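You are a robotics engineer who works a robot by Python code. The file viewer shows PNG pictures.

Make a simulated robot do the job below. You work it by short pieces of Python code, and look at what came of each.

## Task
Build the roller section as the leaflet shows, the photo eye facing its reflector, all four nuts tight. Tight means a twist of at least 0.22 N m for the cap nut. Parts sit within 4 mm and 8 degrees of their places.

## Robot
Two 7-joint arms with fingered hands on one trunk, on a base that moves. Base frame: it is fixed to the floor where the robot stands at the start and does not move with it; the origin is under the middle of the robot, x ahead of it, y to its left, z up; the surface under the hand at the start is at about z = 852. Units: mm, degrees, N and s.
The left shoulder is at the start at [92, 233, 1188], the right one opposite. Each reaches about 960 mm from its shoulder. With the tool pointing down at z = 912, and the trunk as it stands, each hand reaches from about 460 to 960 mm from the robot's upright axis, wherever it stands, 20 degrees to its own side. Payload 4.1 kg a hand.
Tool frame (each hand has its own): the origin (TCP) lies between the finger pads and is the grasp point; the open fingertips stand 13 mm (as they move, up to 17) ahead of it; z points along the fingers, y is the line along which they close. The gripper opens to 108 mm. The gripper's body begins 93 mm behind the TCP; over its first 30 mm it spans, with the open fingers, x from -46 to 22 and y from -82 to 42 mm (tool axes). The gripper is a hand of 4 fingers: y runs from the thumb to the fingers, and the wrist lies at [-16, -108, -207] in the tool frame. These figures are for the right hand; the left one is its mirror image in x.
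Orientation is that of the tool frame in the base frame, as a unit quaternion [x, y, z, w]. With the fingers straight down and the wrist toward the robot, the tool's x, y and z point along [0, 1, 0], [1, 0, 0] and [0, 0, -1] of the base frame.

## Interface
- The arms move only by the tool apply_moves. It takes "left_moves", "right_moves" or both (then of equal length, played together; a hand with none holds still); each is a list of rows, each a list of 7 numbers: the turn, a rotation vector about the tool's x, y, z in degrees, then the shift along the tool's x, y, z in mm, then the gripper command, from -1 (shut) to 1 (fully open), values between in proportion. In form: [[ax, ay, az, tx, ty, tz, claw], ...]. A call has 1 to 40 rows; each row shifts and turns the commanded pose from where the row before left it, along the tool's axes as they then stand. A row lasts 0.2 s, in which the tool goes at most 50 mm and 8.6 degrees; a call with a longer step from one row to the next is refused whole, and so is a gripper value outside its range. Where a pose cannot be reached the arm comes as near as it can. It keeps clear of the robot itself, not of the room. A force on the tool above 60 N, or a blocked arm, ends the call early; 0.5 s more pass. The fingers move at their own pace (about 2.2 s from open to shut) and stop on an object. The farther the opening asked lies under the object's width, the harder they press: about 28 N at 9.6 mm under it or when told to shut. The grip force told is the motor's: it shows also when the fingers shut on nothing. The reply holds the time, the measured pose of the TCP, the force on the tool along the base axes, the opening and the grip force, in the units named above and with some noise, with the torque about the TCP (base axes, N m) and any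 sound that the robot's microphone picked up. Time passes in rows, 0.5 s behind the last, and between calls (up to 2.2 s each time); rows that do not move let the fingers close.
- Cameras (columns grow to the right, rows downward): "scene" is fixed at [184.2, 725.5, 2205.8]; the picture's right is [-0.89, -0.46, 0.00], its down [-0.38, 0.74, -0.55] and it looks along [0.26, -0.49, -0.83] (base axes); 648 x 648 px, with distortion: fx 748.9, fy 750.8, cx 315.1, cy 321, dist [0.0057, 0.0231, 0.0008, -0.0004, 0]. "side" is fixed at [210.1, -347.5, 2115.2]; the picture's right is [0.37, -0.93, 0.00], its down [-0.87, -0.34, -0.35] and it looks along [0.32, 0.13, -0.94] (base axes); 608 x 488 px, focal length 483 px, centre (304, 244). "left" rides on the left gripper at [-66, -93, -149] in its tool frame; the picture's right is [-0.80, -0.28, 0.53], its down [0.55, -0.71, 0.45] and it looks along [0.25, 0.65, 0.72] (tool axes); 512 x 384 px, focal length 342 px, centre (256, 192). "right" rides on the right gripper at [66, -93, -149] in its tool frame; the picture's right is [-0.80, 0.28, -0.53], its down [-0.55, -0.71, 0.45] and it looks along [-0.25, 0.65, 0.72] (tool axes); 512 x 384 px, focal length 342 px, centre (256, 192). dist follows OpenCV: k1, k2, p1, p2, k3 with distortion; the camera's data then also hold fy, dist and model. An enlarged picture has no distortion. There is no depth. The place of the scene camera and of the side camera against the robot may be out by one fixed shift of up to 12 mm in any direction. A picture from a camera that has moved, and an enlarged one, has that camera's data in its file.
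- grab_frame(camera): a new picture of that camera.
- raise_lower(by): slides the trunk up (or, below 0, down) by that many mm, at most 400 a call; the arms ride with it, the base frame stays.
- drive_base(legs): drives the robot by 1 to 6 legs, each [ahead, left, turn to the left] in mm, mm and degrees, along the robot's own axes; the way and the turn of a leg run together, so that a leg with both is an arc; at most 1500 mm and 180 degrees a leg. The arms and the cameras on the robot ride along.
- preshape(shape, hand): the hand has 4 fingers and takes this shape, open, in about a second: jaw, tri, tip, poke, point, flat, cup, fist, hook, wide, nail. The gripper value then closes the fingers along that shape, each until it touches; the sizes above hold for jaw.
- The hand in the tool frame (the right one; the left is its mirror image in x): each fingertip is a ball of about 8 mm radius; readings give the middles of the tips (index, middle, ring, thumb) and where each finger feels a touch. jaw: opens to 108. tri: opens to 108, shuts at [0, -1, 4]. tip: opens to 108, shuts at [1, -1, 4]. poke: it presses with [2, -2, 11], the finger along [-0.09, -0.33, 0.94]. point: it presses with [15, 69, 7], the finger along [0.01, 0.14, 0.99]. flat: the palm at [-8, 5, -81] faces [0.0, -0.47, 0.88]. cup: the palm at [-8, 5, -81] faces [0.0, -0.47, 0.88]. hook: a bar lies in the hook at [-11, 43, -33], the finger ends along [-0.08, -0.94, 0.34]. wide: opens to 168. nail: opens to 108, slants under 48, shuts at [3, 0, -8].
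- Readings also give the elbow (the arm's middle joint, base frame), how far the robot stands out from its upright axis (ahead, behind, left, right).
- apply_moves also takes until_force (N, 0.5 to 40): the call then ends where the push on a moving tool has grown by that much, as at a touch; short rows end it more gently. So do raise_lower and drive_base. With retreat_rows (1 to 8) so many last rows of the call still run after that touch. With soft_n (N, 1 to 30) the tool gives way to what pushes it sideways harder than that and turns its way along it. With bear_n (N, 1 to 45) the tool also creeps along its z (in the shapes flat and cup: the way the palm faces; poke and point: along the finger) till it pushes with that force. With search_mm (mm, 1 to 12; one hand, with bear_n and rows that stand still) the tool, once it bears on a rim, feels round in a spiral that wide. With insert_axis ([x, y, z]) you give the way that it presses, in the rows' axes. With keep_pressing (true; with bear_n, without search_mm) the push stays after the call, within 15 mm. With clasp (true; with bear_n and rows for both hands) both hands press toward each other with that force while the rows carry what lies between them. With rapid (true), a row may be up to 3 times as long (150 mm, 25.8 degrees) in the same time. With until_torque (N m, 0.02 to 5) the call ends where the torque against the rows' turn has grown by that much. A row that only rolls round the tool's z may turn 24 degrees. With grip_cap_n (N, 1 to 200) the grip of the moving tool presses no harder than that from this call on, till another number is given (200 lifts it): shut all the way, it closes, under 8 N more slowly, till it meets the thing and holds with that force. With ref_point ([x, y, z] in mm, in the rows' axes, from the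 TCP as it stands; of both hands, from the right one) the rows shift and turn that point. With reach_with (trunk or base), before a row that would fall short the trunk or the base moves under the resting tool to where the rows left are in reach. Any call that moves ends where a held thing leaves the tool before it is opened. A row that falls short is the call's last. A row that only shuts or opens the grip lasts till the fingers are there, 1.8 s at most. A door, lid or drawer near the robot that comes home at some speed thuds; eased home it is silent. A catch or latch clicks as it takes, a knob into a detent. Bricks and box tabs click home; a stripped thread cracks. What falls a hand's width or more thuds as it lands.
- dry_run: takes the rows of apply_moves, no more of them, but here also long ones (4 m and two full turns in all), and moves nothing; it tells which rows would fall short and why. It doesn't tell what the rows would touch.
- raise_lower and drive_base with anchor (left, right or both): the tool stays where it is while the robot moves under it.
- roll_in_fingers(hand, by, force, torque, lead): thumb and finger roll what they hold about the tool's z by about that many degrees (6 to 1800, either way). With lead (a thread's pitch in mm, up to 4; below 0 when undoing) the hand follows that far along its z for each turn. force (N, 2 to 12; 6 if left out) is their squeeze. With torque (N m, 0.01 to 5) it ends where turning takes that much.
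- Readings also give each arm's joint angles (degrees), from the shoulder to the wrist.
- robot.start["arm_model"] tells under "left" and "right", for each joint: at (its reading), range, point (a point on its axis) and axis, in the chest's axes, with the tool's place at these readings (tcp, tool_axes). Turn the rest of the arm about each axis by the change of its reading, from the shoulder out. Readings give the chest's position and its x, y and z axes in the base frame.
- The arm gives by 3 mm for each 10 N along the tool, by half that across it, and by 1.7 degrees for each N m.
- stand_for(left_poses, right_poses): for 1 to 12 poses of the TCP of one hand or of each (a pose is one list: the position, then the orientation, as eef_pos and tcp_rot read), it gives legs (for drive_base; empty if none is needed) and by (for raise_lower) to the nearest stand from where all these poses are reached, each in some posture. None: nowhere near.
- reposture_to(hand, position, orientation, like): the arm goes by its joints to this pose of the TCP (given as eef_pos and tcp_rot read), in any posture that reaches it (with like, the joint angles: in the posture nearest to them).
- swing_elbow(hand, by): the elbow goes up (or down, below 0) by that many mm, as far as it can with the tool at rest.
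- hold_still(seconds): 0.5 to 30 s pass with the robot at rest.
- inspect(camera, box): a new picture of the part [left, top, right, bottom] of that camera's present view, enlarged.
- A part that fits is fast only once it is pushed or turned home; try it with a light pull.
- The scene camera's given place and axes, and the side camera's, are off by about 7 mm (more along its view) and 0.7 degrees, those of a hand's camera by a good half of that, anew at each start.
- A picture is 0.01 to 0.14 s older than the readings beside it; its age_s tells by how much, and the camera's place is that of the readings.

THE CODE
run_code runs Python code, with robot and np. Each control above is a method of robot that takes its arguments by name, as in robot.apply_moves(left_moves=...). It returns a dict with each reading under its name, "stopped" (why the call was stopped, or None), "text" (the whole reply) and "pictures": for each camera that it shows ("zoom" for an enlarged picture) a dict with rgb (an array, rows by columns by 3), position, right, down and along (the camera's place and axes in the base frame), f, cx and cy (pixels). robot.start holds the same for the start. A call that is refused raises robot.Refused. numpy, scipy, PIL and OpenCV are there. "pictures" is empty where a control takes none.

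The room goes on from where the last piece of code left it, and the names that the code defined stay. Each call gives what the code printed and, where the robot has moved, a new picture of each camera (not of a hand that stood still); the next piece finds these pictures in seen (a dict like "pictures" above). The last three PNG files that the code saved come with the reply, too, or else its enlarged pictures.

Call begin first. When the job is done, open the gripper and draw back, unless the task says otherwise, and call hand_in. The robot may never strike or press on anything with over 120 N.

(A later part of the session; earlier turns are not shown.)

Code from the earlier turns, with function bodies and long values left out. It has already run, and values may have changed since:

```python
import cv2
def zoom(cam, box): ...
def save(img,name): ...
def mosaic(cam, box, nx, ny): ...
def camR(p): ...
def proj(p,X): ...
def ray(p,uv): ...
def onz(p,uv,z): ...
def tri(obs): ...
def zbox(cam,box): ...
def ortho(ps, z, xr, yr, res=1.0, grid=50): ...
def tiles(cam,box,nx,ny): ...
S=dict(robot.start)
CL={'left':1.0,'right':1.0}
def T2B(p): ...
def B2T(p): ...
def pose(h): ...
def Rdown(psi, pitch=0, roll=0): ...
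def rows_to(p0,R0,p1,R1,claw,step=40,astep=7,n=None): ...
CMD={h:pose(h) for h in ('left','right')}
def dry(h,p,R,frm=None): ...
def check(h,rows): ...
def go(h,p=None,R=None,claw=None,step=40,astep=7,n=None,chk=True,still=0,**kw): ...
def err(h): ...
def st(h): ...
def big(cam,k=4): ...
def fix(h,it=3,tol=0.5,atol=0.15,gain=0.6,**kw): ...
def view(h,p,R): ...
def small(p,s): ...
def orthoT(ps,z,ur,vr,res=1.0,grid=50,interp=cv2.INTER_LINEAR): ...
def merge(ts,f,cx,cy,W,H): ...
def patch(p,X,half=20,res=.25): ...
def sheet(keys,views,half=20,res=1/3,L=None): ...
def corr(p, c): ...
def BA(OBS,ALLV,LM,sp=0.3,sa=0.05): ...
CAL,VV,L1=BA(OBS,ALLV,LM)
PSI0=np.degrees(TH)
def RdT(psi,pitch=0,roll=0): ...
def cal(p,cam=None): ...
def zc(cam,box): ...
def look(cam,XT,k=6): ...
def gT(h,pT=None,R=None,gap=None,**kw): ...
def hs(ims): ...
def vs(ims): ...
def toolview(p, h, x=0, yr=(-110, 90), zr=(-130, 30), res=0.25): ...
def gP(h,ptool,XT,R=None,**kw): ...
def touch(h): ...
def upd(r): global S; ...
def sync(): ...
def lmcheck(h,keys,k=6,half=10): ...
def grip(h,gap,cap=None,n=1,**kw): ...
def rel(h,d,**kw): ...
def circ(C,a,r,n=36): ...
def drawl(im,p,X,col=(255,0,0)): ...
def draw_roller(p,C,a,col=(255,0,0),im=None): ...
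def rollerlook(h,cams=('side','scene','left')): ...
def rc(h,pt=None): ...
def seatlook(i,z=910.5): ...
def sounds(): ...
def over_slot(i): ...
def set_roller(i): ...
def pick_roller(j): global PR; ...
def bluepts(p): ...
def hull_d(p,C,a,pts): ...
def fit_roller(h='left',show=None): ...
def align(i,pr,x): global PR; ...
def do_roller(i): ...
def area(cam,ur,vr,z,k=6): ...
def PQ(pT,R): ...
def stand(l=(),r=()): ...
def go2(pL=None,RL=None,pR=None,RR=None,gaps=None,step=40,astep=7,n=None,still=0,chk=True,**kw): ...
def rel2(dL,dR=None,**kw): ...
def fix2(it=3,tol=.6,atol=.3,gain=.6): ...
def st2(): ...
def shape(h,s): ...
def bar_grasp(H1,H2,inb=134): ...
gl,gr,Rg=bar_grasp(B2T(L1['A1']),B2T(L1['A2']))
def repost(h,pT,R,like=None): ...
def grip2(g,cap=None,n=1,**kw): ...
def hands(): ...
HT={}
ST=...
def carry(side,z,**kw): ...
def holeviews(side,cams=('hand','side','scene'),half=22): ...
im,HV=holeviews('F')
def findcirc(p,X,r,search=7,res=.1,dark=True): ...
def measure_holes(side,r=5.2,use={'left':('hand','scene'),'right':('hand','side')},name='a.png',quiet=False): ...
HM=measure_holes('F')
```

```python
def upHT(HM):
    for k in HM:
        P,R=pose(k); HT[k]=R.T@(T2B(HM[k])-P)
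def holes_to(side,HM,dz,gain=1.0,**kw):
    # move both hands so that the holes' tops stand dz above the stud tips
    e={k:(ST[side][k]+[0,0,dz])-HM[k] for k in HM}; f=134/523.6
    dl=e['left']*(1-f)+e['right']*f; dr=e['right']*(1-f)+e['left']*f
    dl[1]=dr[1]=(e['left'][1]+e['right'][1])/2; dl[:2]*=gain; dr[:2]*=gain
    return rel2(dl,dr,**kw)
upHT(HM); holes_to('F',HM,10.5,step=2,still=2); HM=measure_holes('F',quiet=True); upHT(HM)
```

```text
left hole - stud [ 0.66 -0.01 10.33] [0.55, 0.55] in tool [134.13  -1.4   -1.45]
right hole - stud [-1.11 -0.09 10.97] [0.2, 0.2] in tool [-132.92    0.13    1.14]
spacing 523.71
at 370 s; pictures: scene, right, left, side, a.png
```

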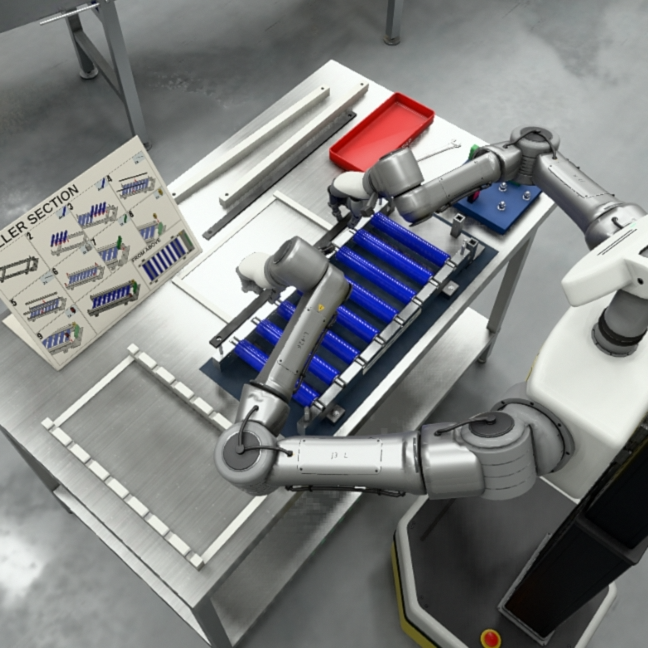

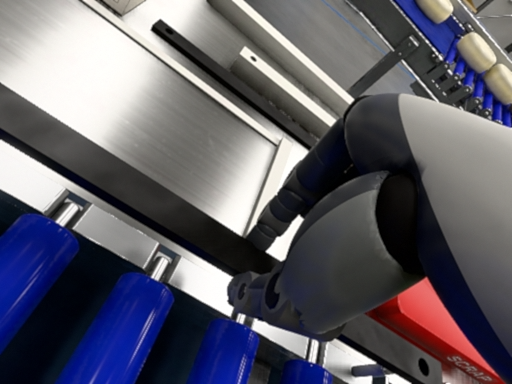

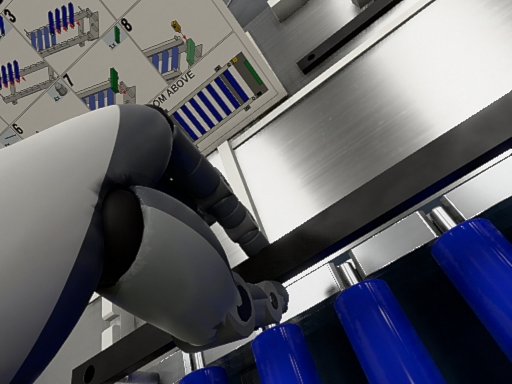

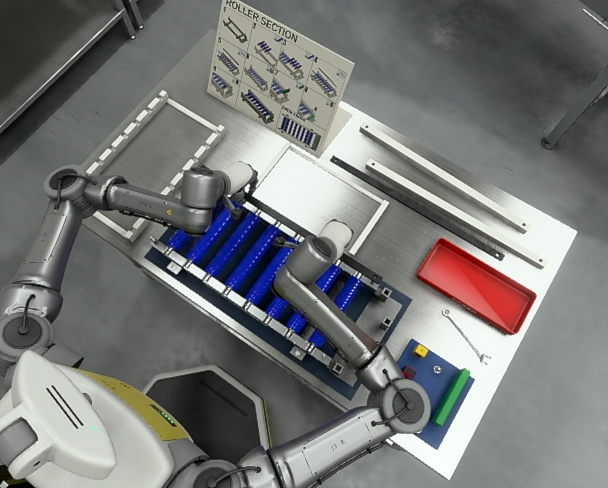

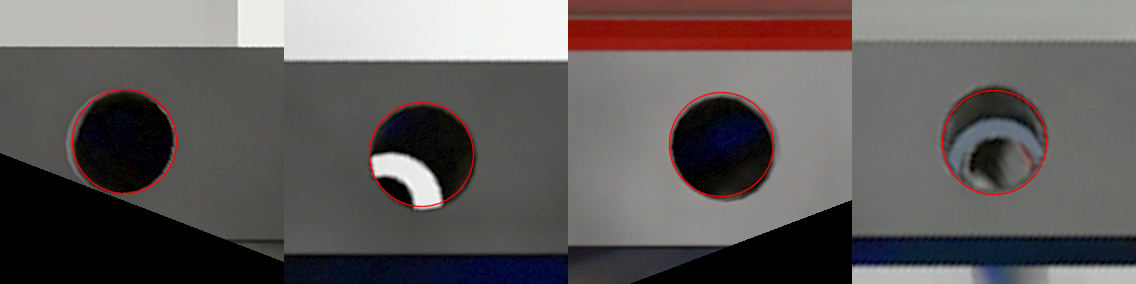

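```python
holes_to('F',HM,9.5,gain=.5,step=2)
r=rel2([0,0,-13],step=1.5,until_force=2.5); hands()
im,HV=holeviews('F'); save(im,'a.png')
```

```text
STOPPED: stopped in row 4 (left hand): the force on the tool changed by as much as was asked; the commanded pose now lies on the row's line, as far along as the tool got
left T [656.9  139.64 970.  ] err [0. 0. 0.] [0. 0. 0.] F [-0.41  2.26 -1.  ] M [ 0.02 -0.03  0.  ] gap 16.0 grip 9.9
   tips [-0.9, 13.8, 4.4] [-0.4, -17.0, 2.4] touch [[-0.8, 9.1, 4.9], None, None, [0.3, -10.9, 2.9]] meanF None
right T [ 656.6  -115.12  968.4 ] err [0. 0. 0.] [0. 0. 0.] F [ 0.34 -2.38 -0.7 ] M [0.   0.   0.01] gap 15.5 grip 9.6
   tips [1.5, 14.4, 4.9] [0.1, -16.0, 3.1] touch [[1.3, 10.7, 4.1], None, None, [0.3, -10.0, 3.8]] meanF None
at 372 s; pictures: scene, right, side, a.png
```

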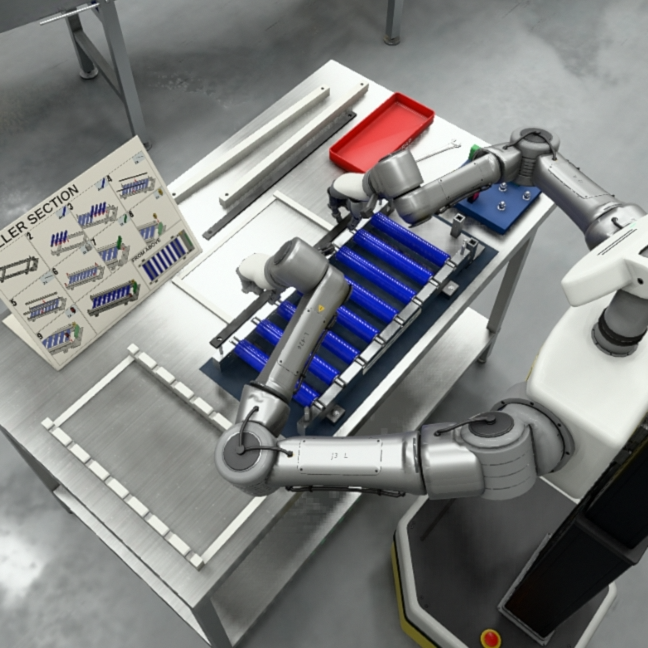

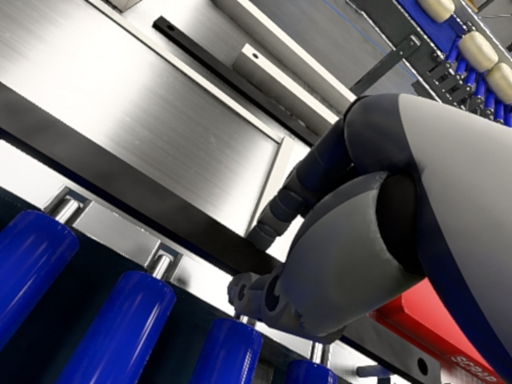

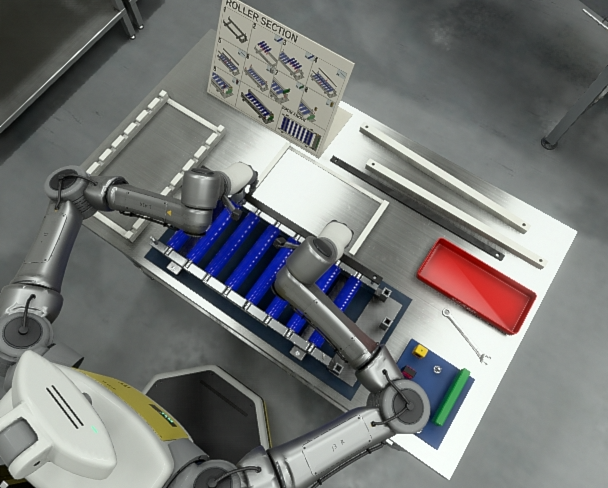

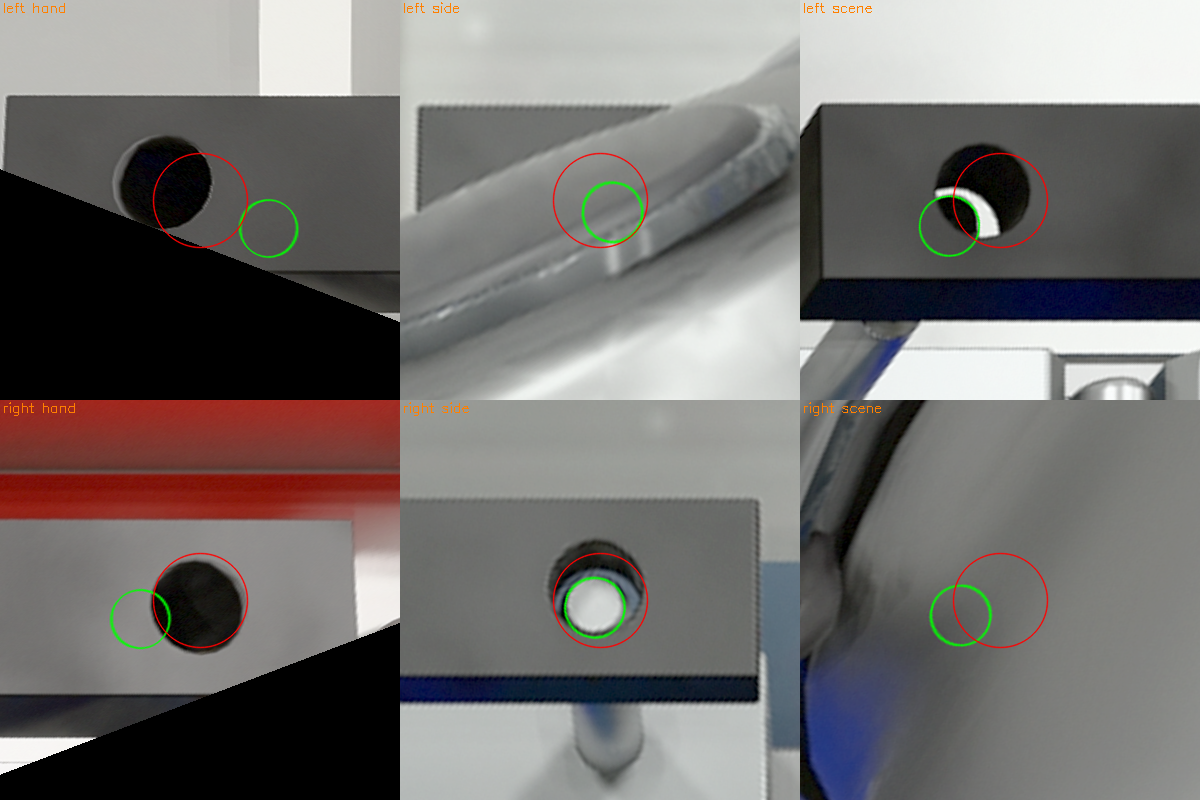

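```python
HM=measure_holes('F'); upHT(HM)
```

```text
left hand [0.49 1.39 7.92] 0.221
left scene [ 0.09 -0.71  7.92] 0.224
left hole - stud [-0.36 -0.29  9.1 ] [0.14, 0.14] in tool [136.45  -0.47  -2.63]
right hand [-1.08 -0.19  4.47] 0.224
right side [ 1.02 -0.09  4.47] 0.22
right hole - stud [-0.02 -0.3   4.56] [0.98, 0.98] in tool [-132.43    0.79    1.05]
spacing 523.66
at 372 s; pictures: a.png
```

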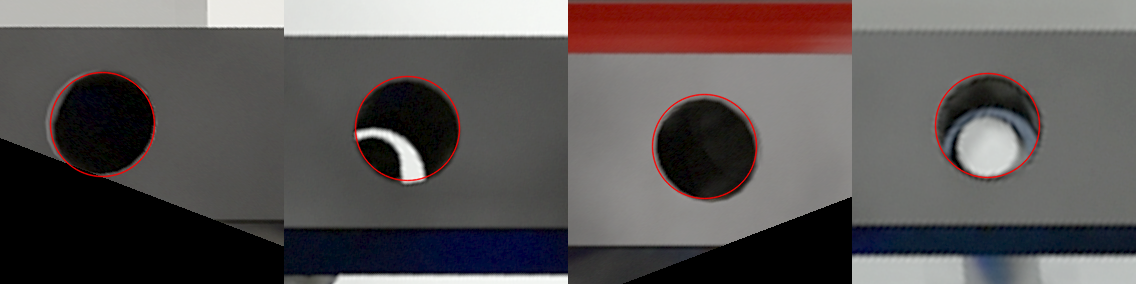

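```python
r=holes_to('F',HM,-1,gain=.7,step=1.2,until_force=3); hands()
im,HV=holeviews('F'); save(im,'a.png')
```

```text
left T [657.94 140.91 962.1 ] err [0.85 1.06 1.03] [ 0.09 -0.07 -0.  ] F [ 0.17  3.73 -0.3 ] M [-0.01 -0.    0.  ] gap 16.4 grip 10.0
   tips [-0.9, 13.8, 4.4] [-0.4, -17.0, 2.4] touch [[-1.1, 9.2, 4.0], None, None, [0.0, -11.1, 3.1]] meanF None
right T [ 658.61 -114.45  964.1 ] err [1.93 0.46 2.42] [ 0.   -0.   -0.16] F [-0.95 -2.58 -0.3 ] M [-0.01 -0.01 -0.05] gap 15.4 grip 10.2
   tips [1.5, 14.4, 4.9] [0.1, -16.0, 3.1] touch [[0.4, 10.2, 3.9], None, None, [-0.2, -9.9, 3.4]] meanF None
at 374 s; pictures: scene, right, left, side, a.png
```

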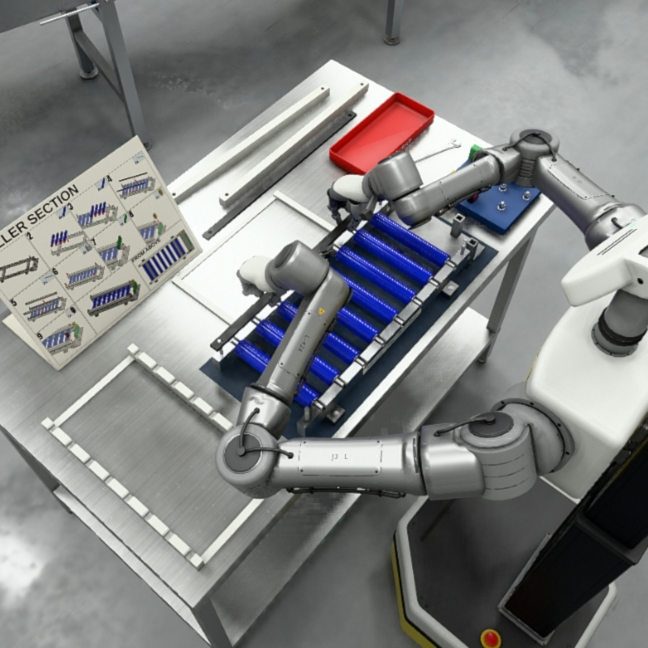

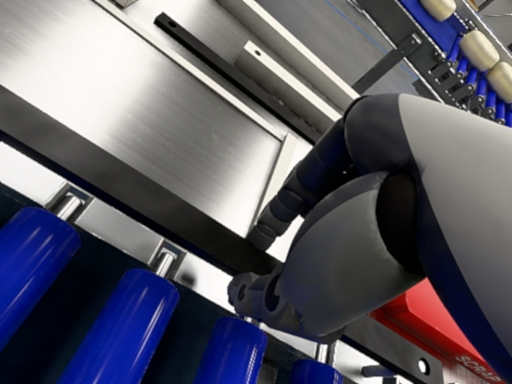

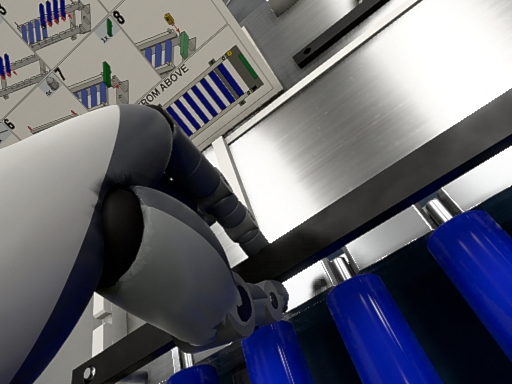

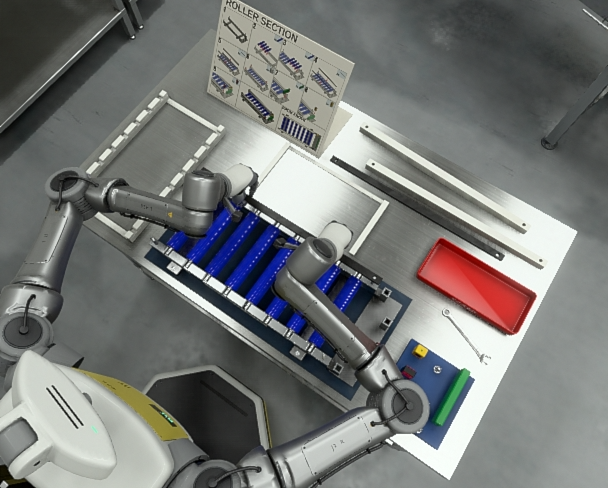

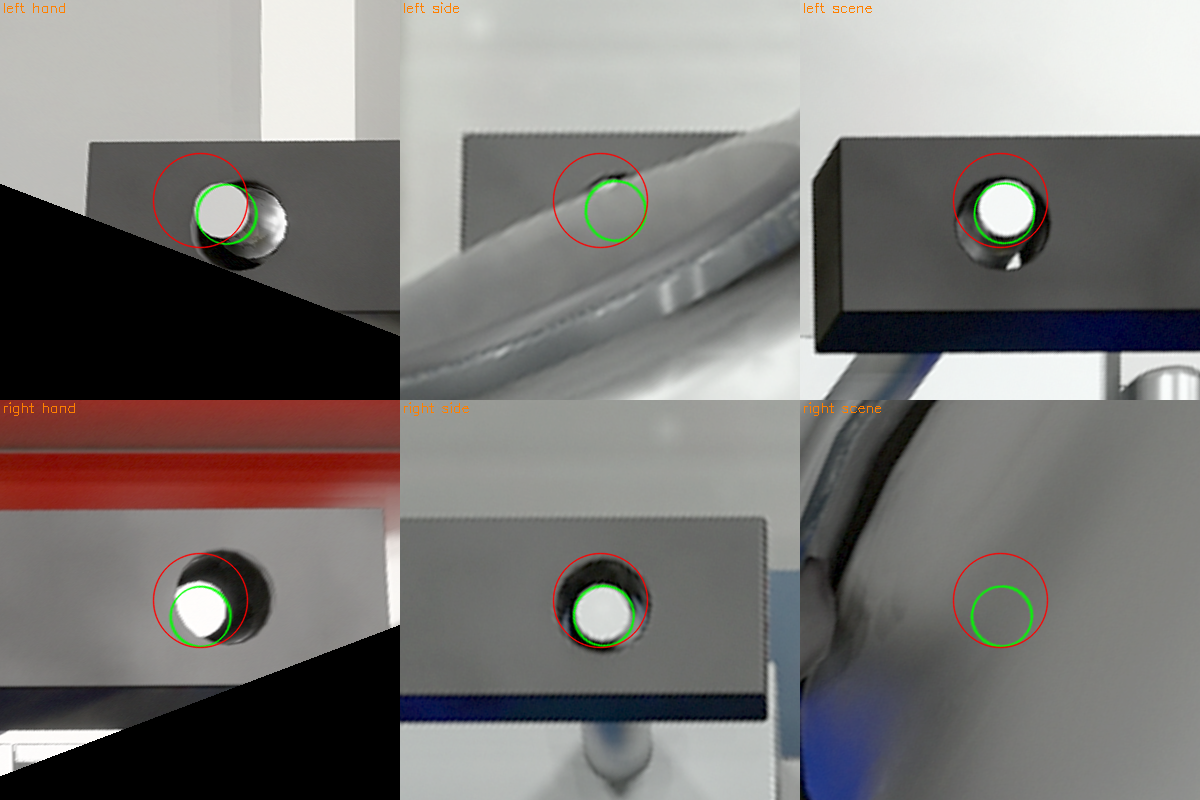

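```python
def lower_bar(zt,uf=4,step=2.5):
    zl=pose('left')[0][2]; zr=pose('right')[0][2]
    r=rel2([0,0,zt-zl],[0,0,zt-zr],step=step,until_force=uf); hands(); return r
r=lower_bar(921)
def endviews(side,z,cams=('side','scene'),k=12):
    return hs([cv2.resize(look(c,[*ST[side][e][:2],z],k)['rgb'],None,fx=.7,fy=.7,interpolation=cv2.INTER_AREA) for e in ('left','right') for c in cams])
save(vs([endviews('F',930),hs([look('left',[657,120,920],2),look('right',[657,-90,920],2)])]),'a.png')
```

```text
STOPPED: stopped in row 7 (left hand): the force on the tool changed by as much as was asked; the commanded pose now lies on the row's line, as far along as the tool got
left T [657.99 142.05 953.1 ] err [0. 0. 0.] [0. 0. 0.] F [ 1.49  1.57 -0.5 ] M [-0.01 -0.01  0.03] gap 16.9 grip 9.9
   tips [-0.9, 13.8, 4.4] [-0.4, -17.0, 2.4] touch [[-0.9, 8.6, 4.7], None, None, [0.1, -10.4, 2.4]] meanF None
right T [ 657.06 -113.98  951.5 ] err [0. 0. 0.] [0. 0. 0.] F [ 0.02 -1.43 -1.4 ] M [-0.03  0.   -0.02] gap 15.6 grip 10.3
   tips [1.5, 14.4, 4.9] [0.1, -16.0, 3.1] touch [[0.9, 10.1, 4.3], None, None, [-0.4, -10.3, 2.9]] meanF None
at 376 s; pictures: scene, right, left, side, a.png
```

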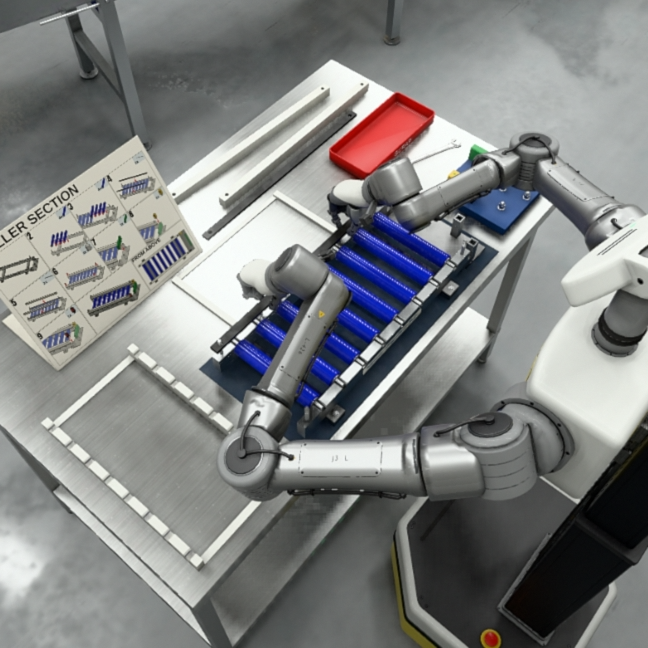

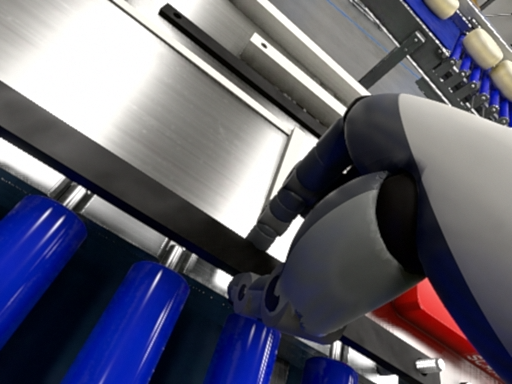

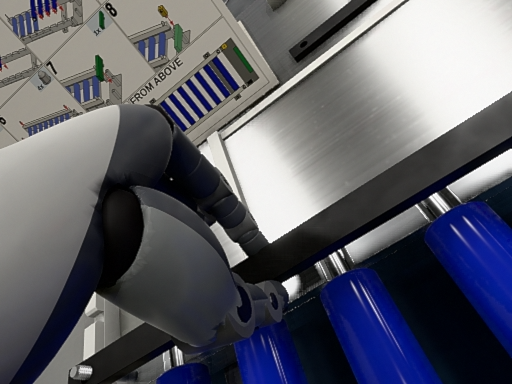

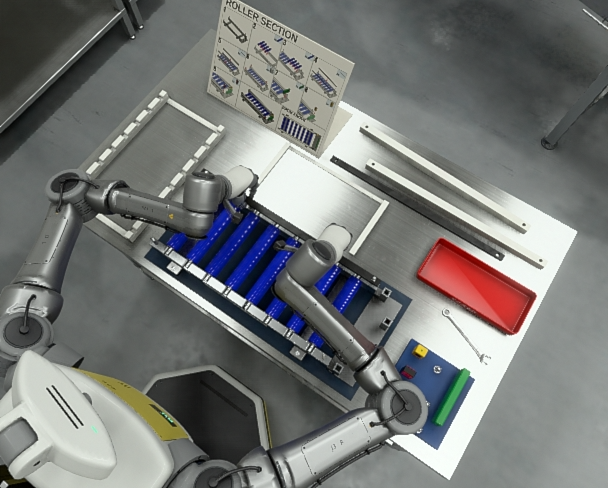

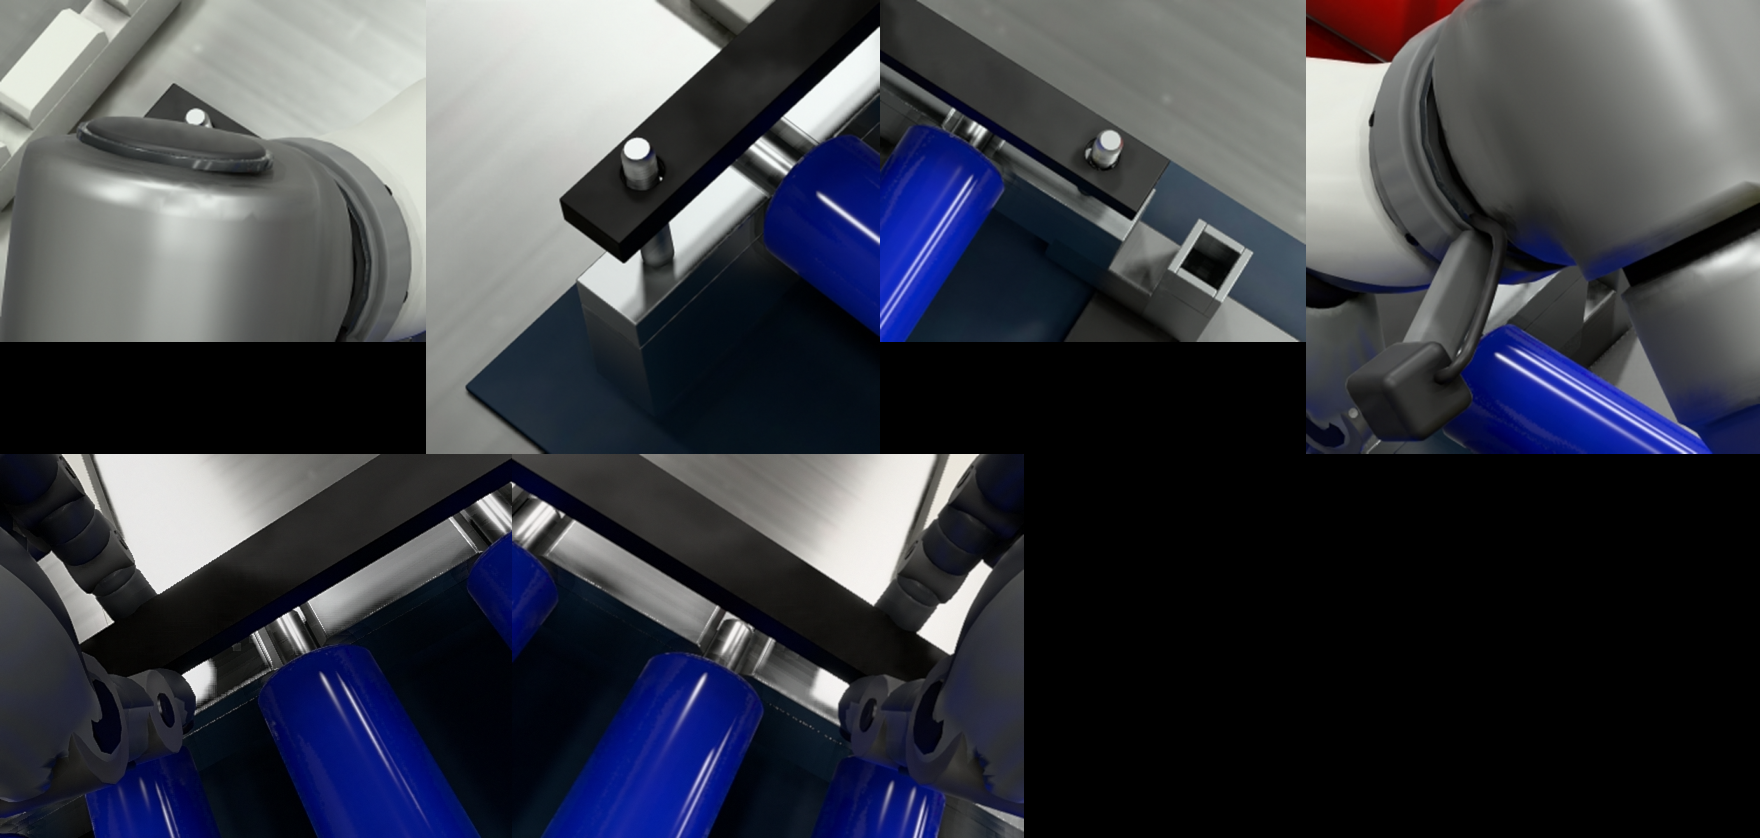

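```python
rel2([1.0,0,.5],[0.3,0,.5],still=2); hands()
r=lower_bar(921,uf=4,step=2)
save(vs([endviews('F',930),hs([look('left',[657,120,920],2),look('right',[657,-90,920],2)])]),'a.png')
```

```text
left T [658.45 141.84 953.3 ] err [-0.54 -0.2  -0.3 ] [0. 0. 0.] F [0.07 3.3  0.9 ] M [-0.    0.01  0.  ] gap 17.1 grip 9.9
   tips [-0.9, 13.8, 4.4] [-0.4, -17.0, 2.4] touch [[-0.9, 9.3, 4.2], None, None, [-0.5, -11.0, 3.3]] meanF [0.83, 2.94, 0.79]
right T [ 658.18 -113.93  952.2 ] err [0.82 0.05 0.2 ] [-0.14 -0.18 -0.16] F [ 0.95 -2.35 -1.  ] M [ 0.01 -0.02 -0.03] gap 15.6 grip 10.4
   tips [1.5, 14.4, 4.9] [0.1, -16.0, 3.1] touch [[0.8, 10.3, 4.0], None, None, [0.1, -10.0, 3.5]] meanF [-0.45, -2.56, -1.25]
STOPPED: stopped in row 17 (right hand): the force on the tool changed by as much as was asked; the commanded pose now lies on the row's line, as far along as the tool got
left T [657.52 141.43 924.5 ] err [0. 0. 0.] [0. 0. 0.] F [-0.38 -1.01  1.1 ] M [-0.04 -0.06  0.01] gap 17.5 grip 9.7
   tips [-0.9, 13.8, 4.4] [-0.4, -17.0, 2.4] touch [[-1.1, 9.7, 3.8], None, None, [0.1, -11.1, 3.1]] meanF None
right T [ 657.78 -114.44  926.4 ] err [0. 0. 0.] [0. 0. 0.] F [ 1.62 -1.27  0.9 ] M [ 0.03 -0.02 -0.03] gap 12.9 grip 9.8
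   tips [-0.1, 14.3, 5.0] [0.1, -16.0, 3.1] touch [[1.0, 10.3, 4.7], None, None, [0.4, -10.3, 2.8]] meanF None
at 381 s; pictures: scene, right, left, side, a.png
```

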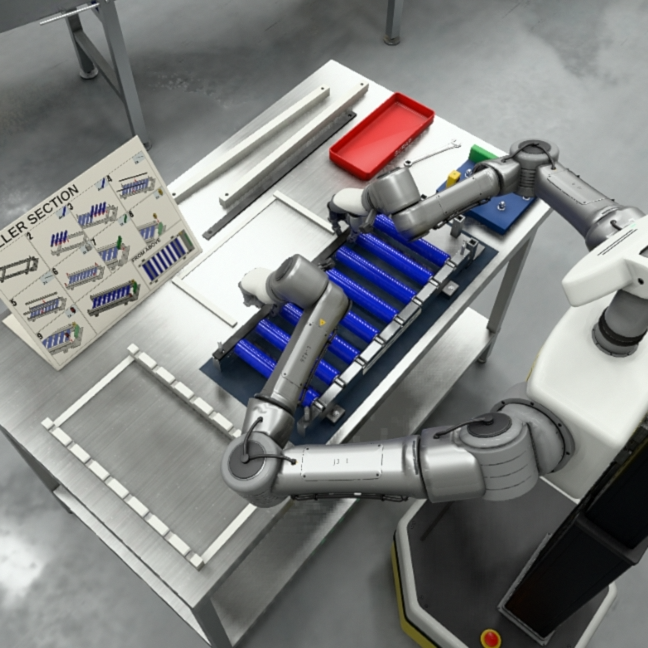

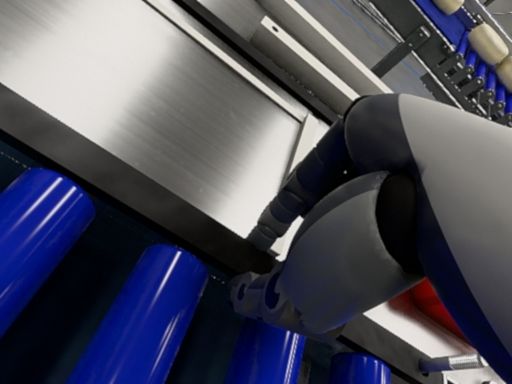

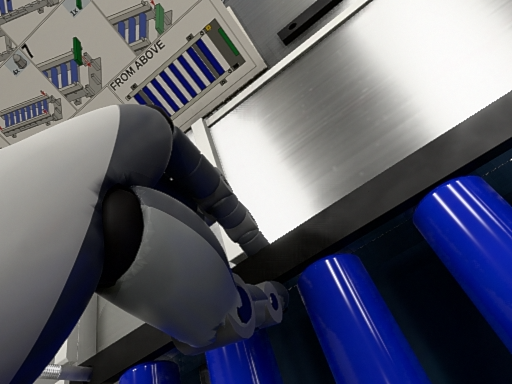

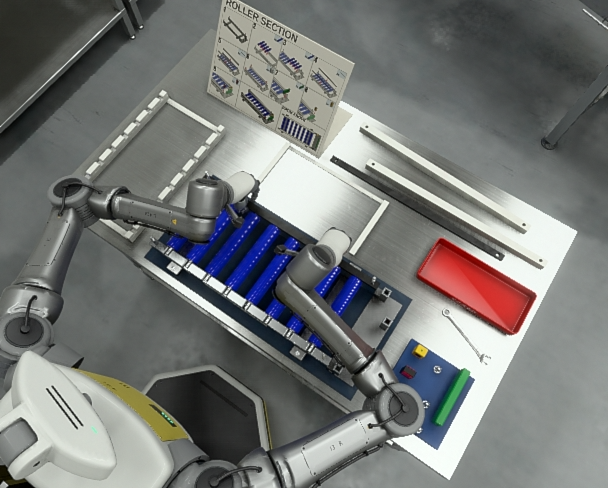

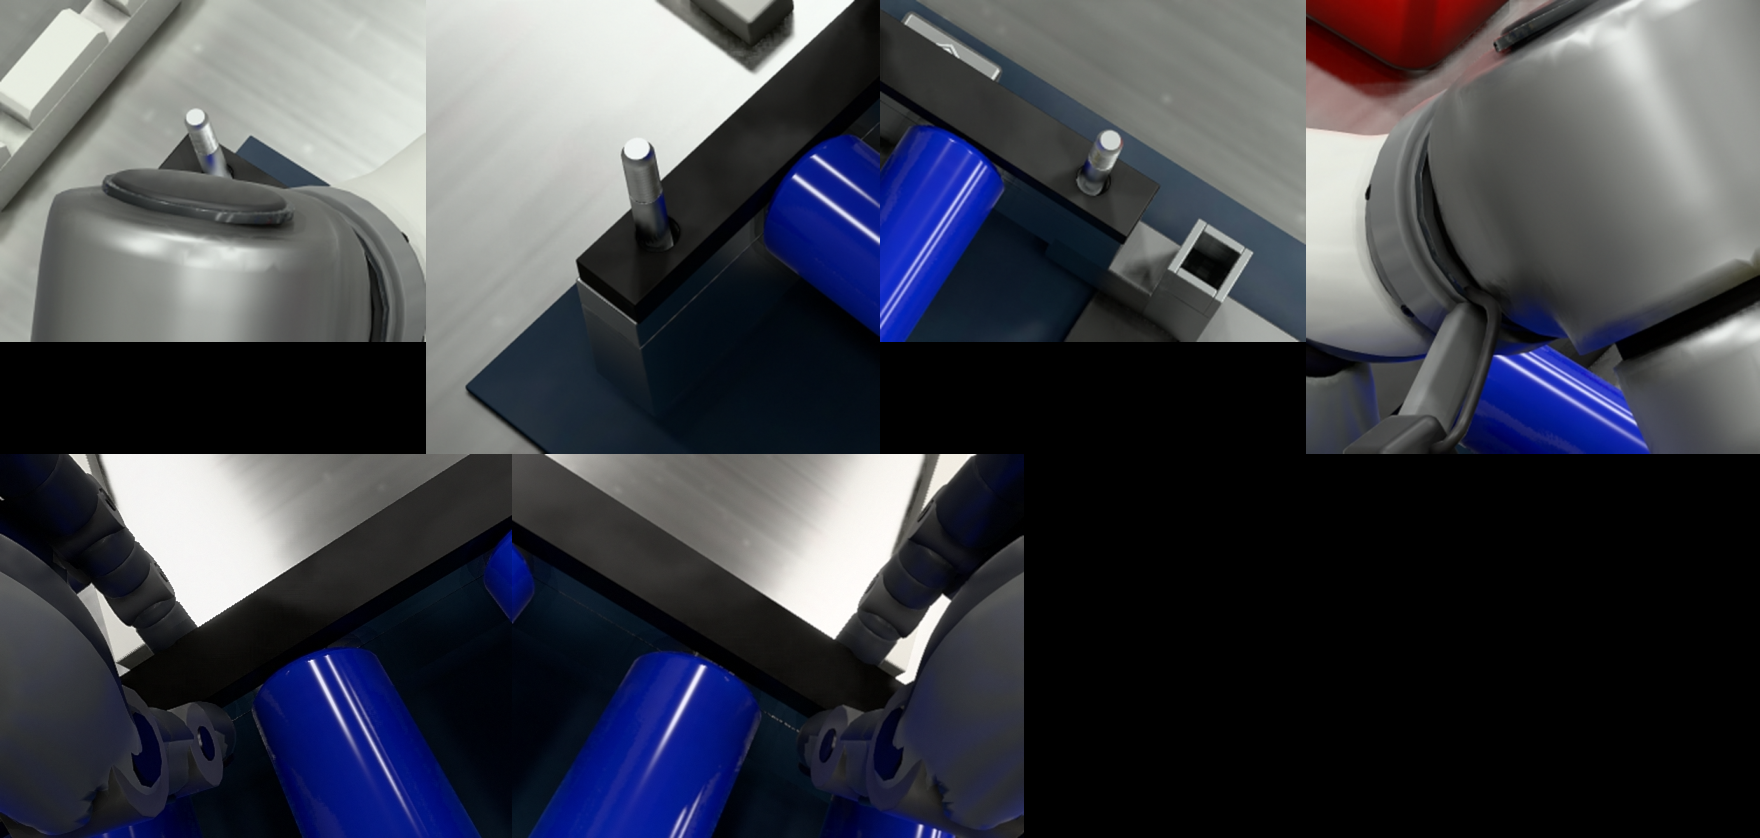

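```python
grip2(32,n=2); print(sounds()); rel2([0,0,25],step=6); rel2([0,0,110],step=30)
go2([600,430,1100],RdT(-10),[600,-480,1100],RdT(10))
def topcheck(side,z,half=26):
    rows=[]
    for c in ('side','scene'):
        row=[]
        for e in ('left','right'):
            X=T2B([*ST[side][e][:2],z]); p=look(c,B2T(X),12); q=dict(p); q['rgb']=(255*(p['rgb']/255.)**.6).astype(np.uint8)
            im=patch(q,X,half,.13); c0=im.shape[0]/2; s=1/.13; sg=1 if e=='left' else -1
            cv2.rectangle(im,(int(c0-sg*18*s),int(c0-10*s)),(int(c0+sg*40*s),int(c0+10*s)),(255,0,0),1); cv2.circle(im,(int(c0),int(c0)),int(5.1*s),(255,0,0),1)
            row.append(im)
        rows.append(hs(row))
    return hs(rows)
save(topcheck('F',924.4),'a.png')
a=orthoT(area('side',(700,1110),(-640,220),865,4),865,(700,1110),(-640,220),.55,grid=20); save(a,'b.png')
```

```text
[]
at 389 s; pictures: scene, right, left, side, a.png, b.png
```

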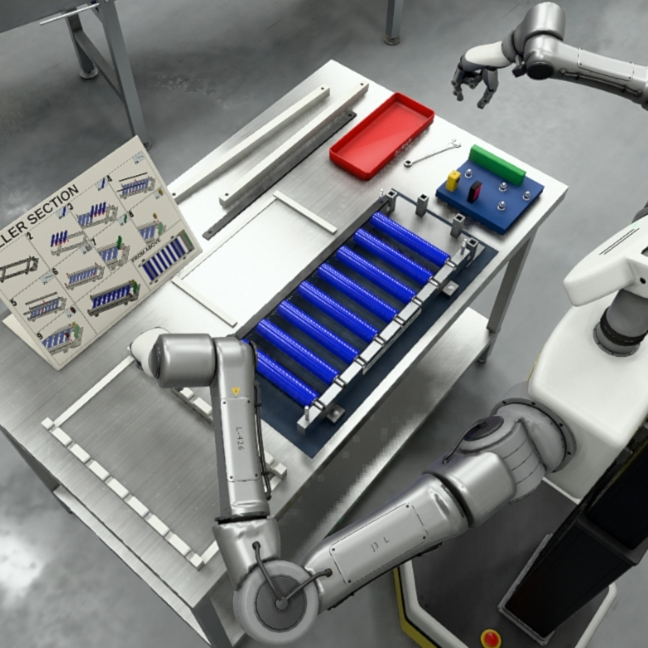

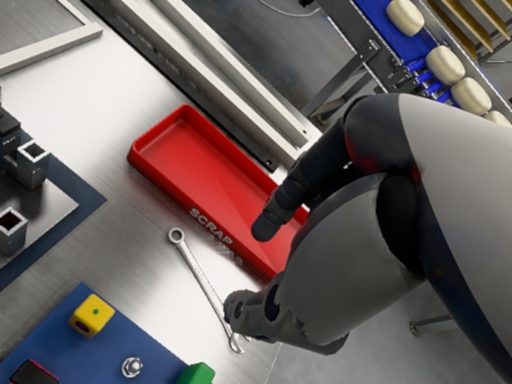

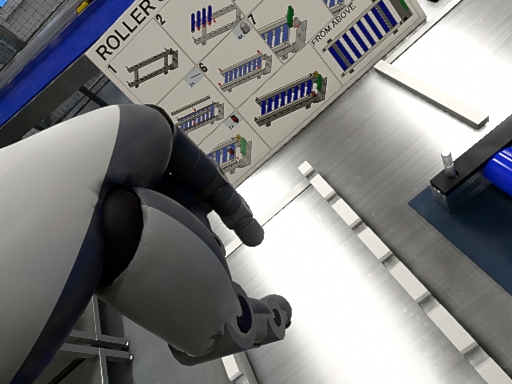

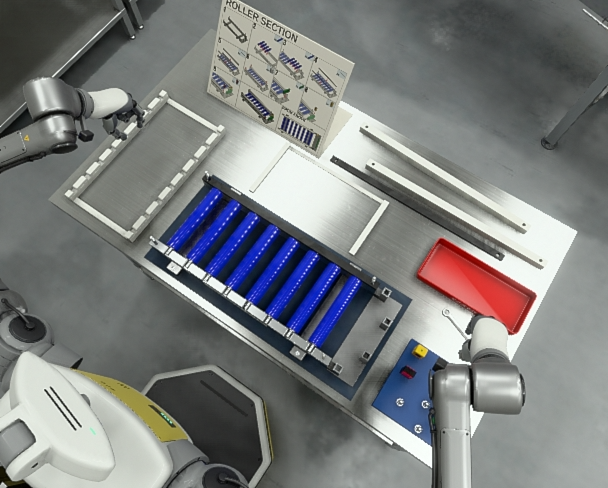

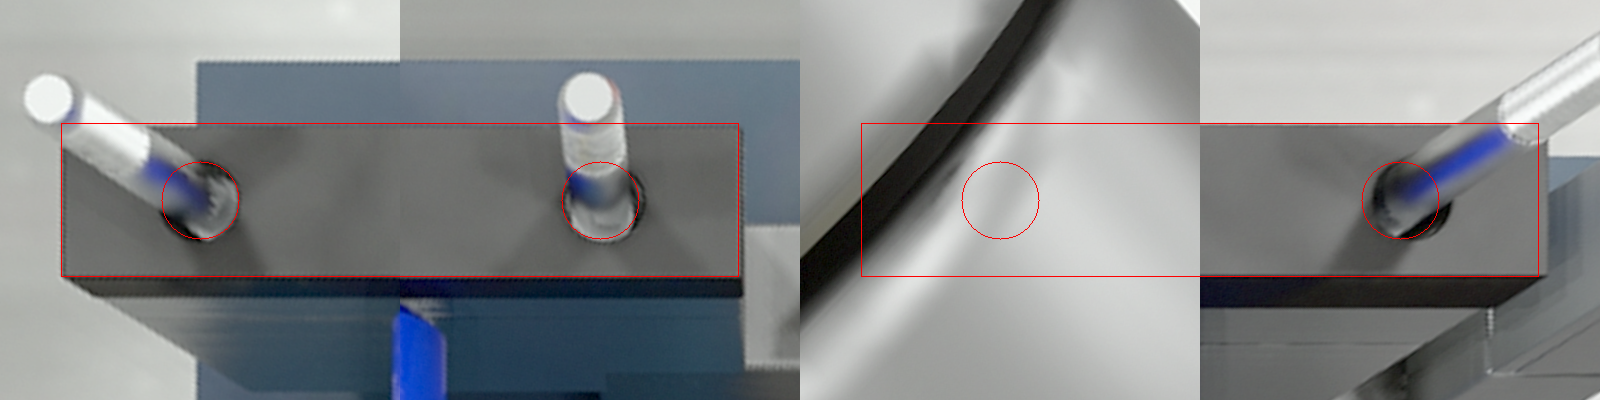

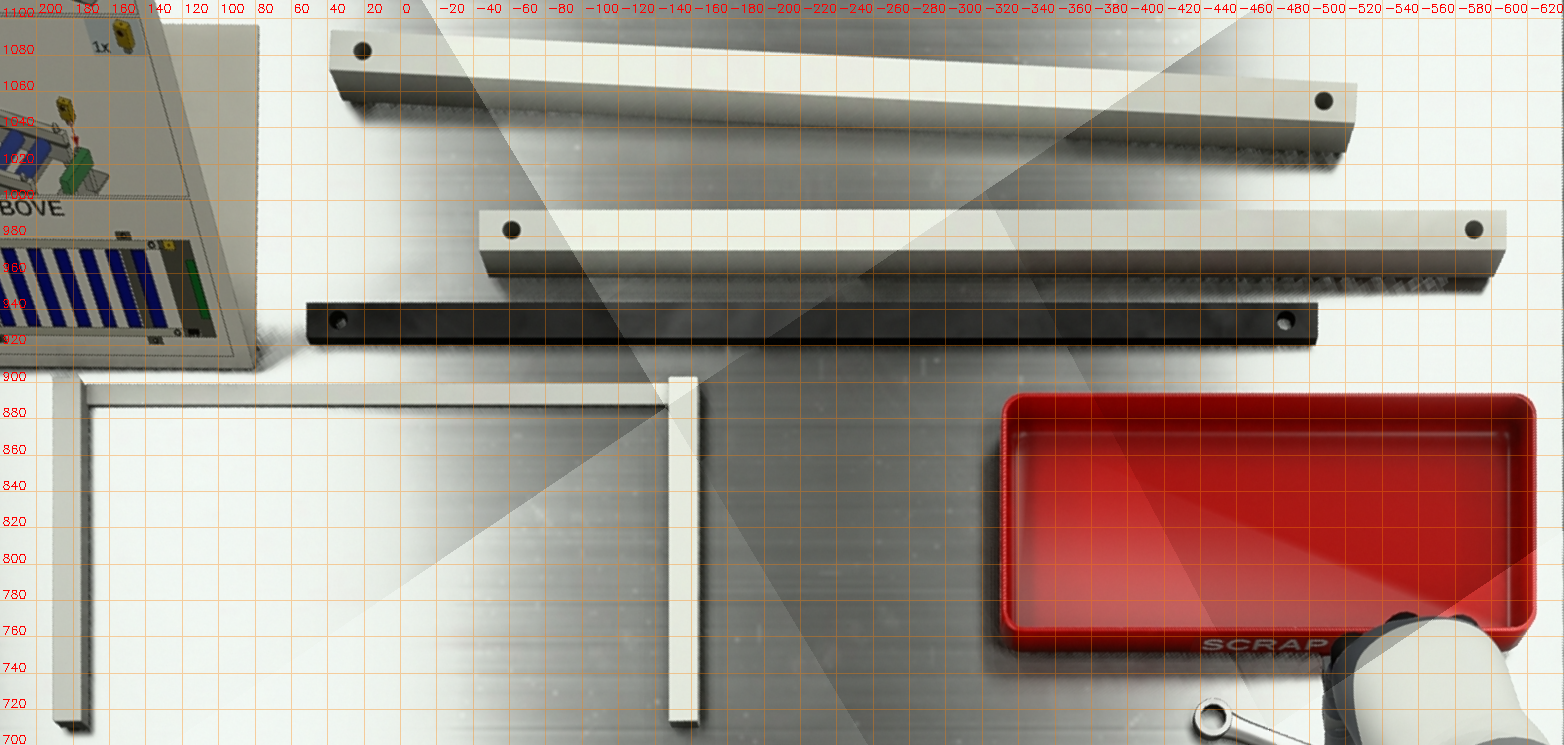

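```python
def basepose():
    x,y,hd=S['robot x, y, heading']; t=B2T([x,y,0]); return np.array([t[0],t[1],hd-PSI0])
def drive(u,v,hd,turn_first=False):
    b=basepose(); legs=[]
    a=np.radians(hd if turn_first else b[2]); d=np.array([u-b[0],v-b[1]])
    mv=[float(d[0]*np.cos(a)+d[1]*np.sin(a)),float(-d[0]*np.sin(a)+d[1]*np.cos(a)),0.]
    tn=[0.,0.,float(hd-b[2])]
    legs=[l for l in ([tn,mv] if turn_first else [mv,tn]) if np.abs(l).max()>0.8]
    r=upd(robot.drive_base(legs=legs)); sync(); print(r['stopped'],basepose(),sounds())
drive(50,-200,45); st2()
shape('right','jaw')
Cc=(B2T(L1['C1'])+B2T(L1['C2']))/2; print(Cc)
gT('right',[800,-300,1050],RdT(0),gap=36); gT('right',[Cc[0],Cc[1]+2,960],RdT(0),still=2); fix('right'); st('right'); print(S['right_joint angles'],S['right_fingertips'])
save(lmcheck('right',['C1','D1','B1','B2','C2']),'a.png')
```

```text
None [  53.97 -198.16   44.86] []
left T [ 172.52  531.44 1101.1 ] err [0. 0. 0.] [0. 0. 0.] F [-0.73  0.04 -0.6 ] M [ 0.02  0.01 -0.02] gap 33.1 grip 0.0
right T [ 818.31 -110.4  1096.6 ] err [0. 0. 0.] [0. 0. 0.] F [0.08 0.12 0.5 ] M [-0.    0.01  0.03] gap 32.1 grip 0.1
[ 976.17 -325.56  878.79]
right T [ 976.22 -320.82  959.9 ] err [ 0.05  2.74 -0.1 ] [ 0.14  0.18 -0.21] F [-0.11  0.49  0.3 ] M [-0.01  0.01  0.02] gap 36.4 grip 0.2
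[21.9, 95.2, -33.4, 91.6, 62.4, -56.4, 63.7] [[7.5, 25.8, 5.5], [-10.2, 25.7, 4.7], [-26.8, 26.3, 0.2], [-2.2, -25.8, 3.0]]
at 401 s; pictures: scene, right, left, side, a.png
```

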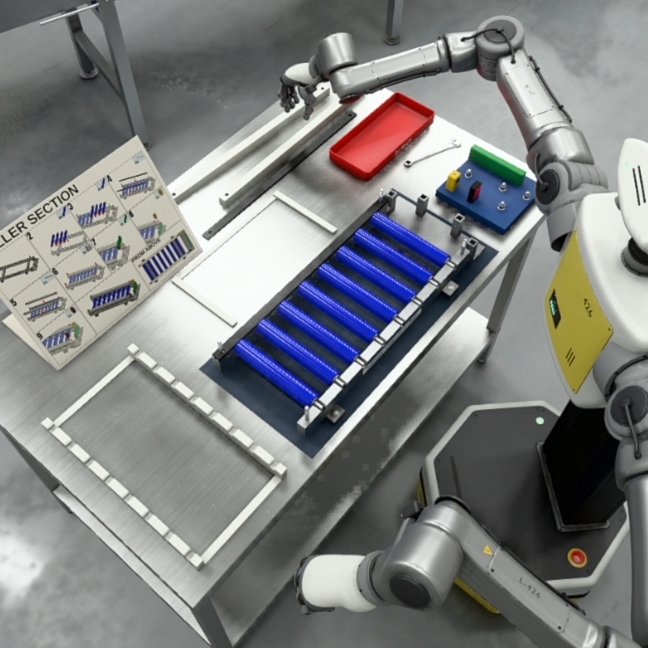

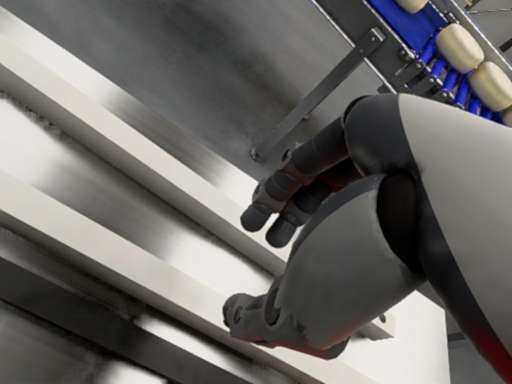

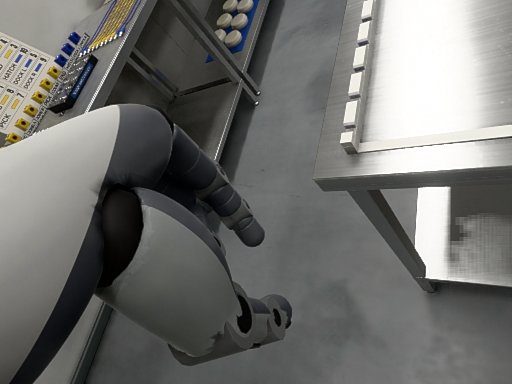

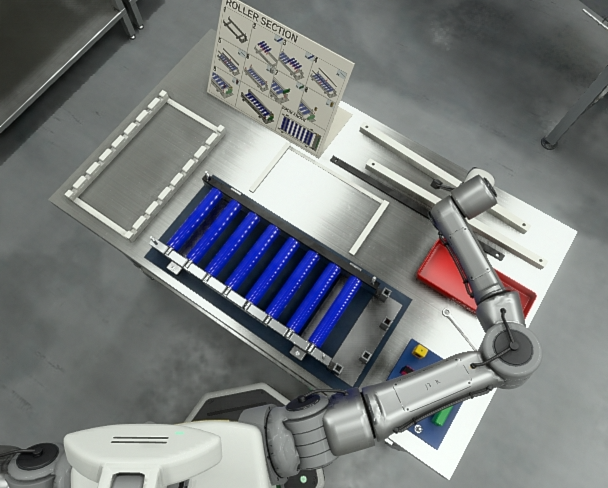

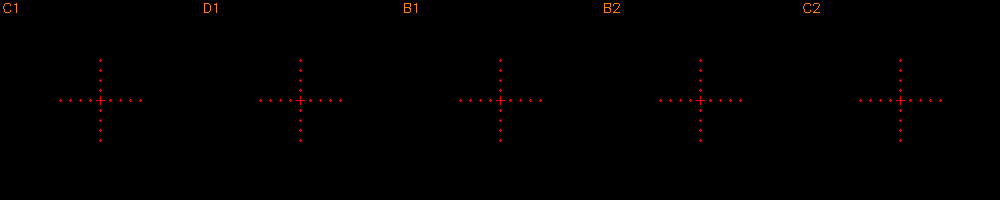

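```python
h='right'
a=lmcheck('right',['D2'])
r=gT(h,[Cc[0]+.5,Cc[1]+3,900],step=10,until_force=4); fix(h,2,tol=1)
p=look(h,[976,-290,879],2); b=orthoT(p,879,(920,1070),(-350,-230),.3,grid=10)
r=gT(h,[Cc[0]+.5,Cc[1]+3,875],step=4,until_force=4); st(h); print(touch(h))
save(hs([a,b,look('scene',[976,-325,890],8),look(h,[976,-325,875],2)]),'a.png')
```

```text
right T [ 975.86 -321.93  875.2 ] err [-0.81  0.63  0.2 ] [-0.23 -0.11  0.11] F [ 0.33 -0.54  0.  ] M [0.   0.04 0.01] gap 36.4 grip 0.0
None
at 406 s; pictures: scene, right, side, a.png
```

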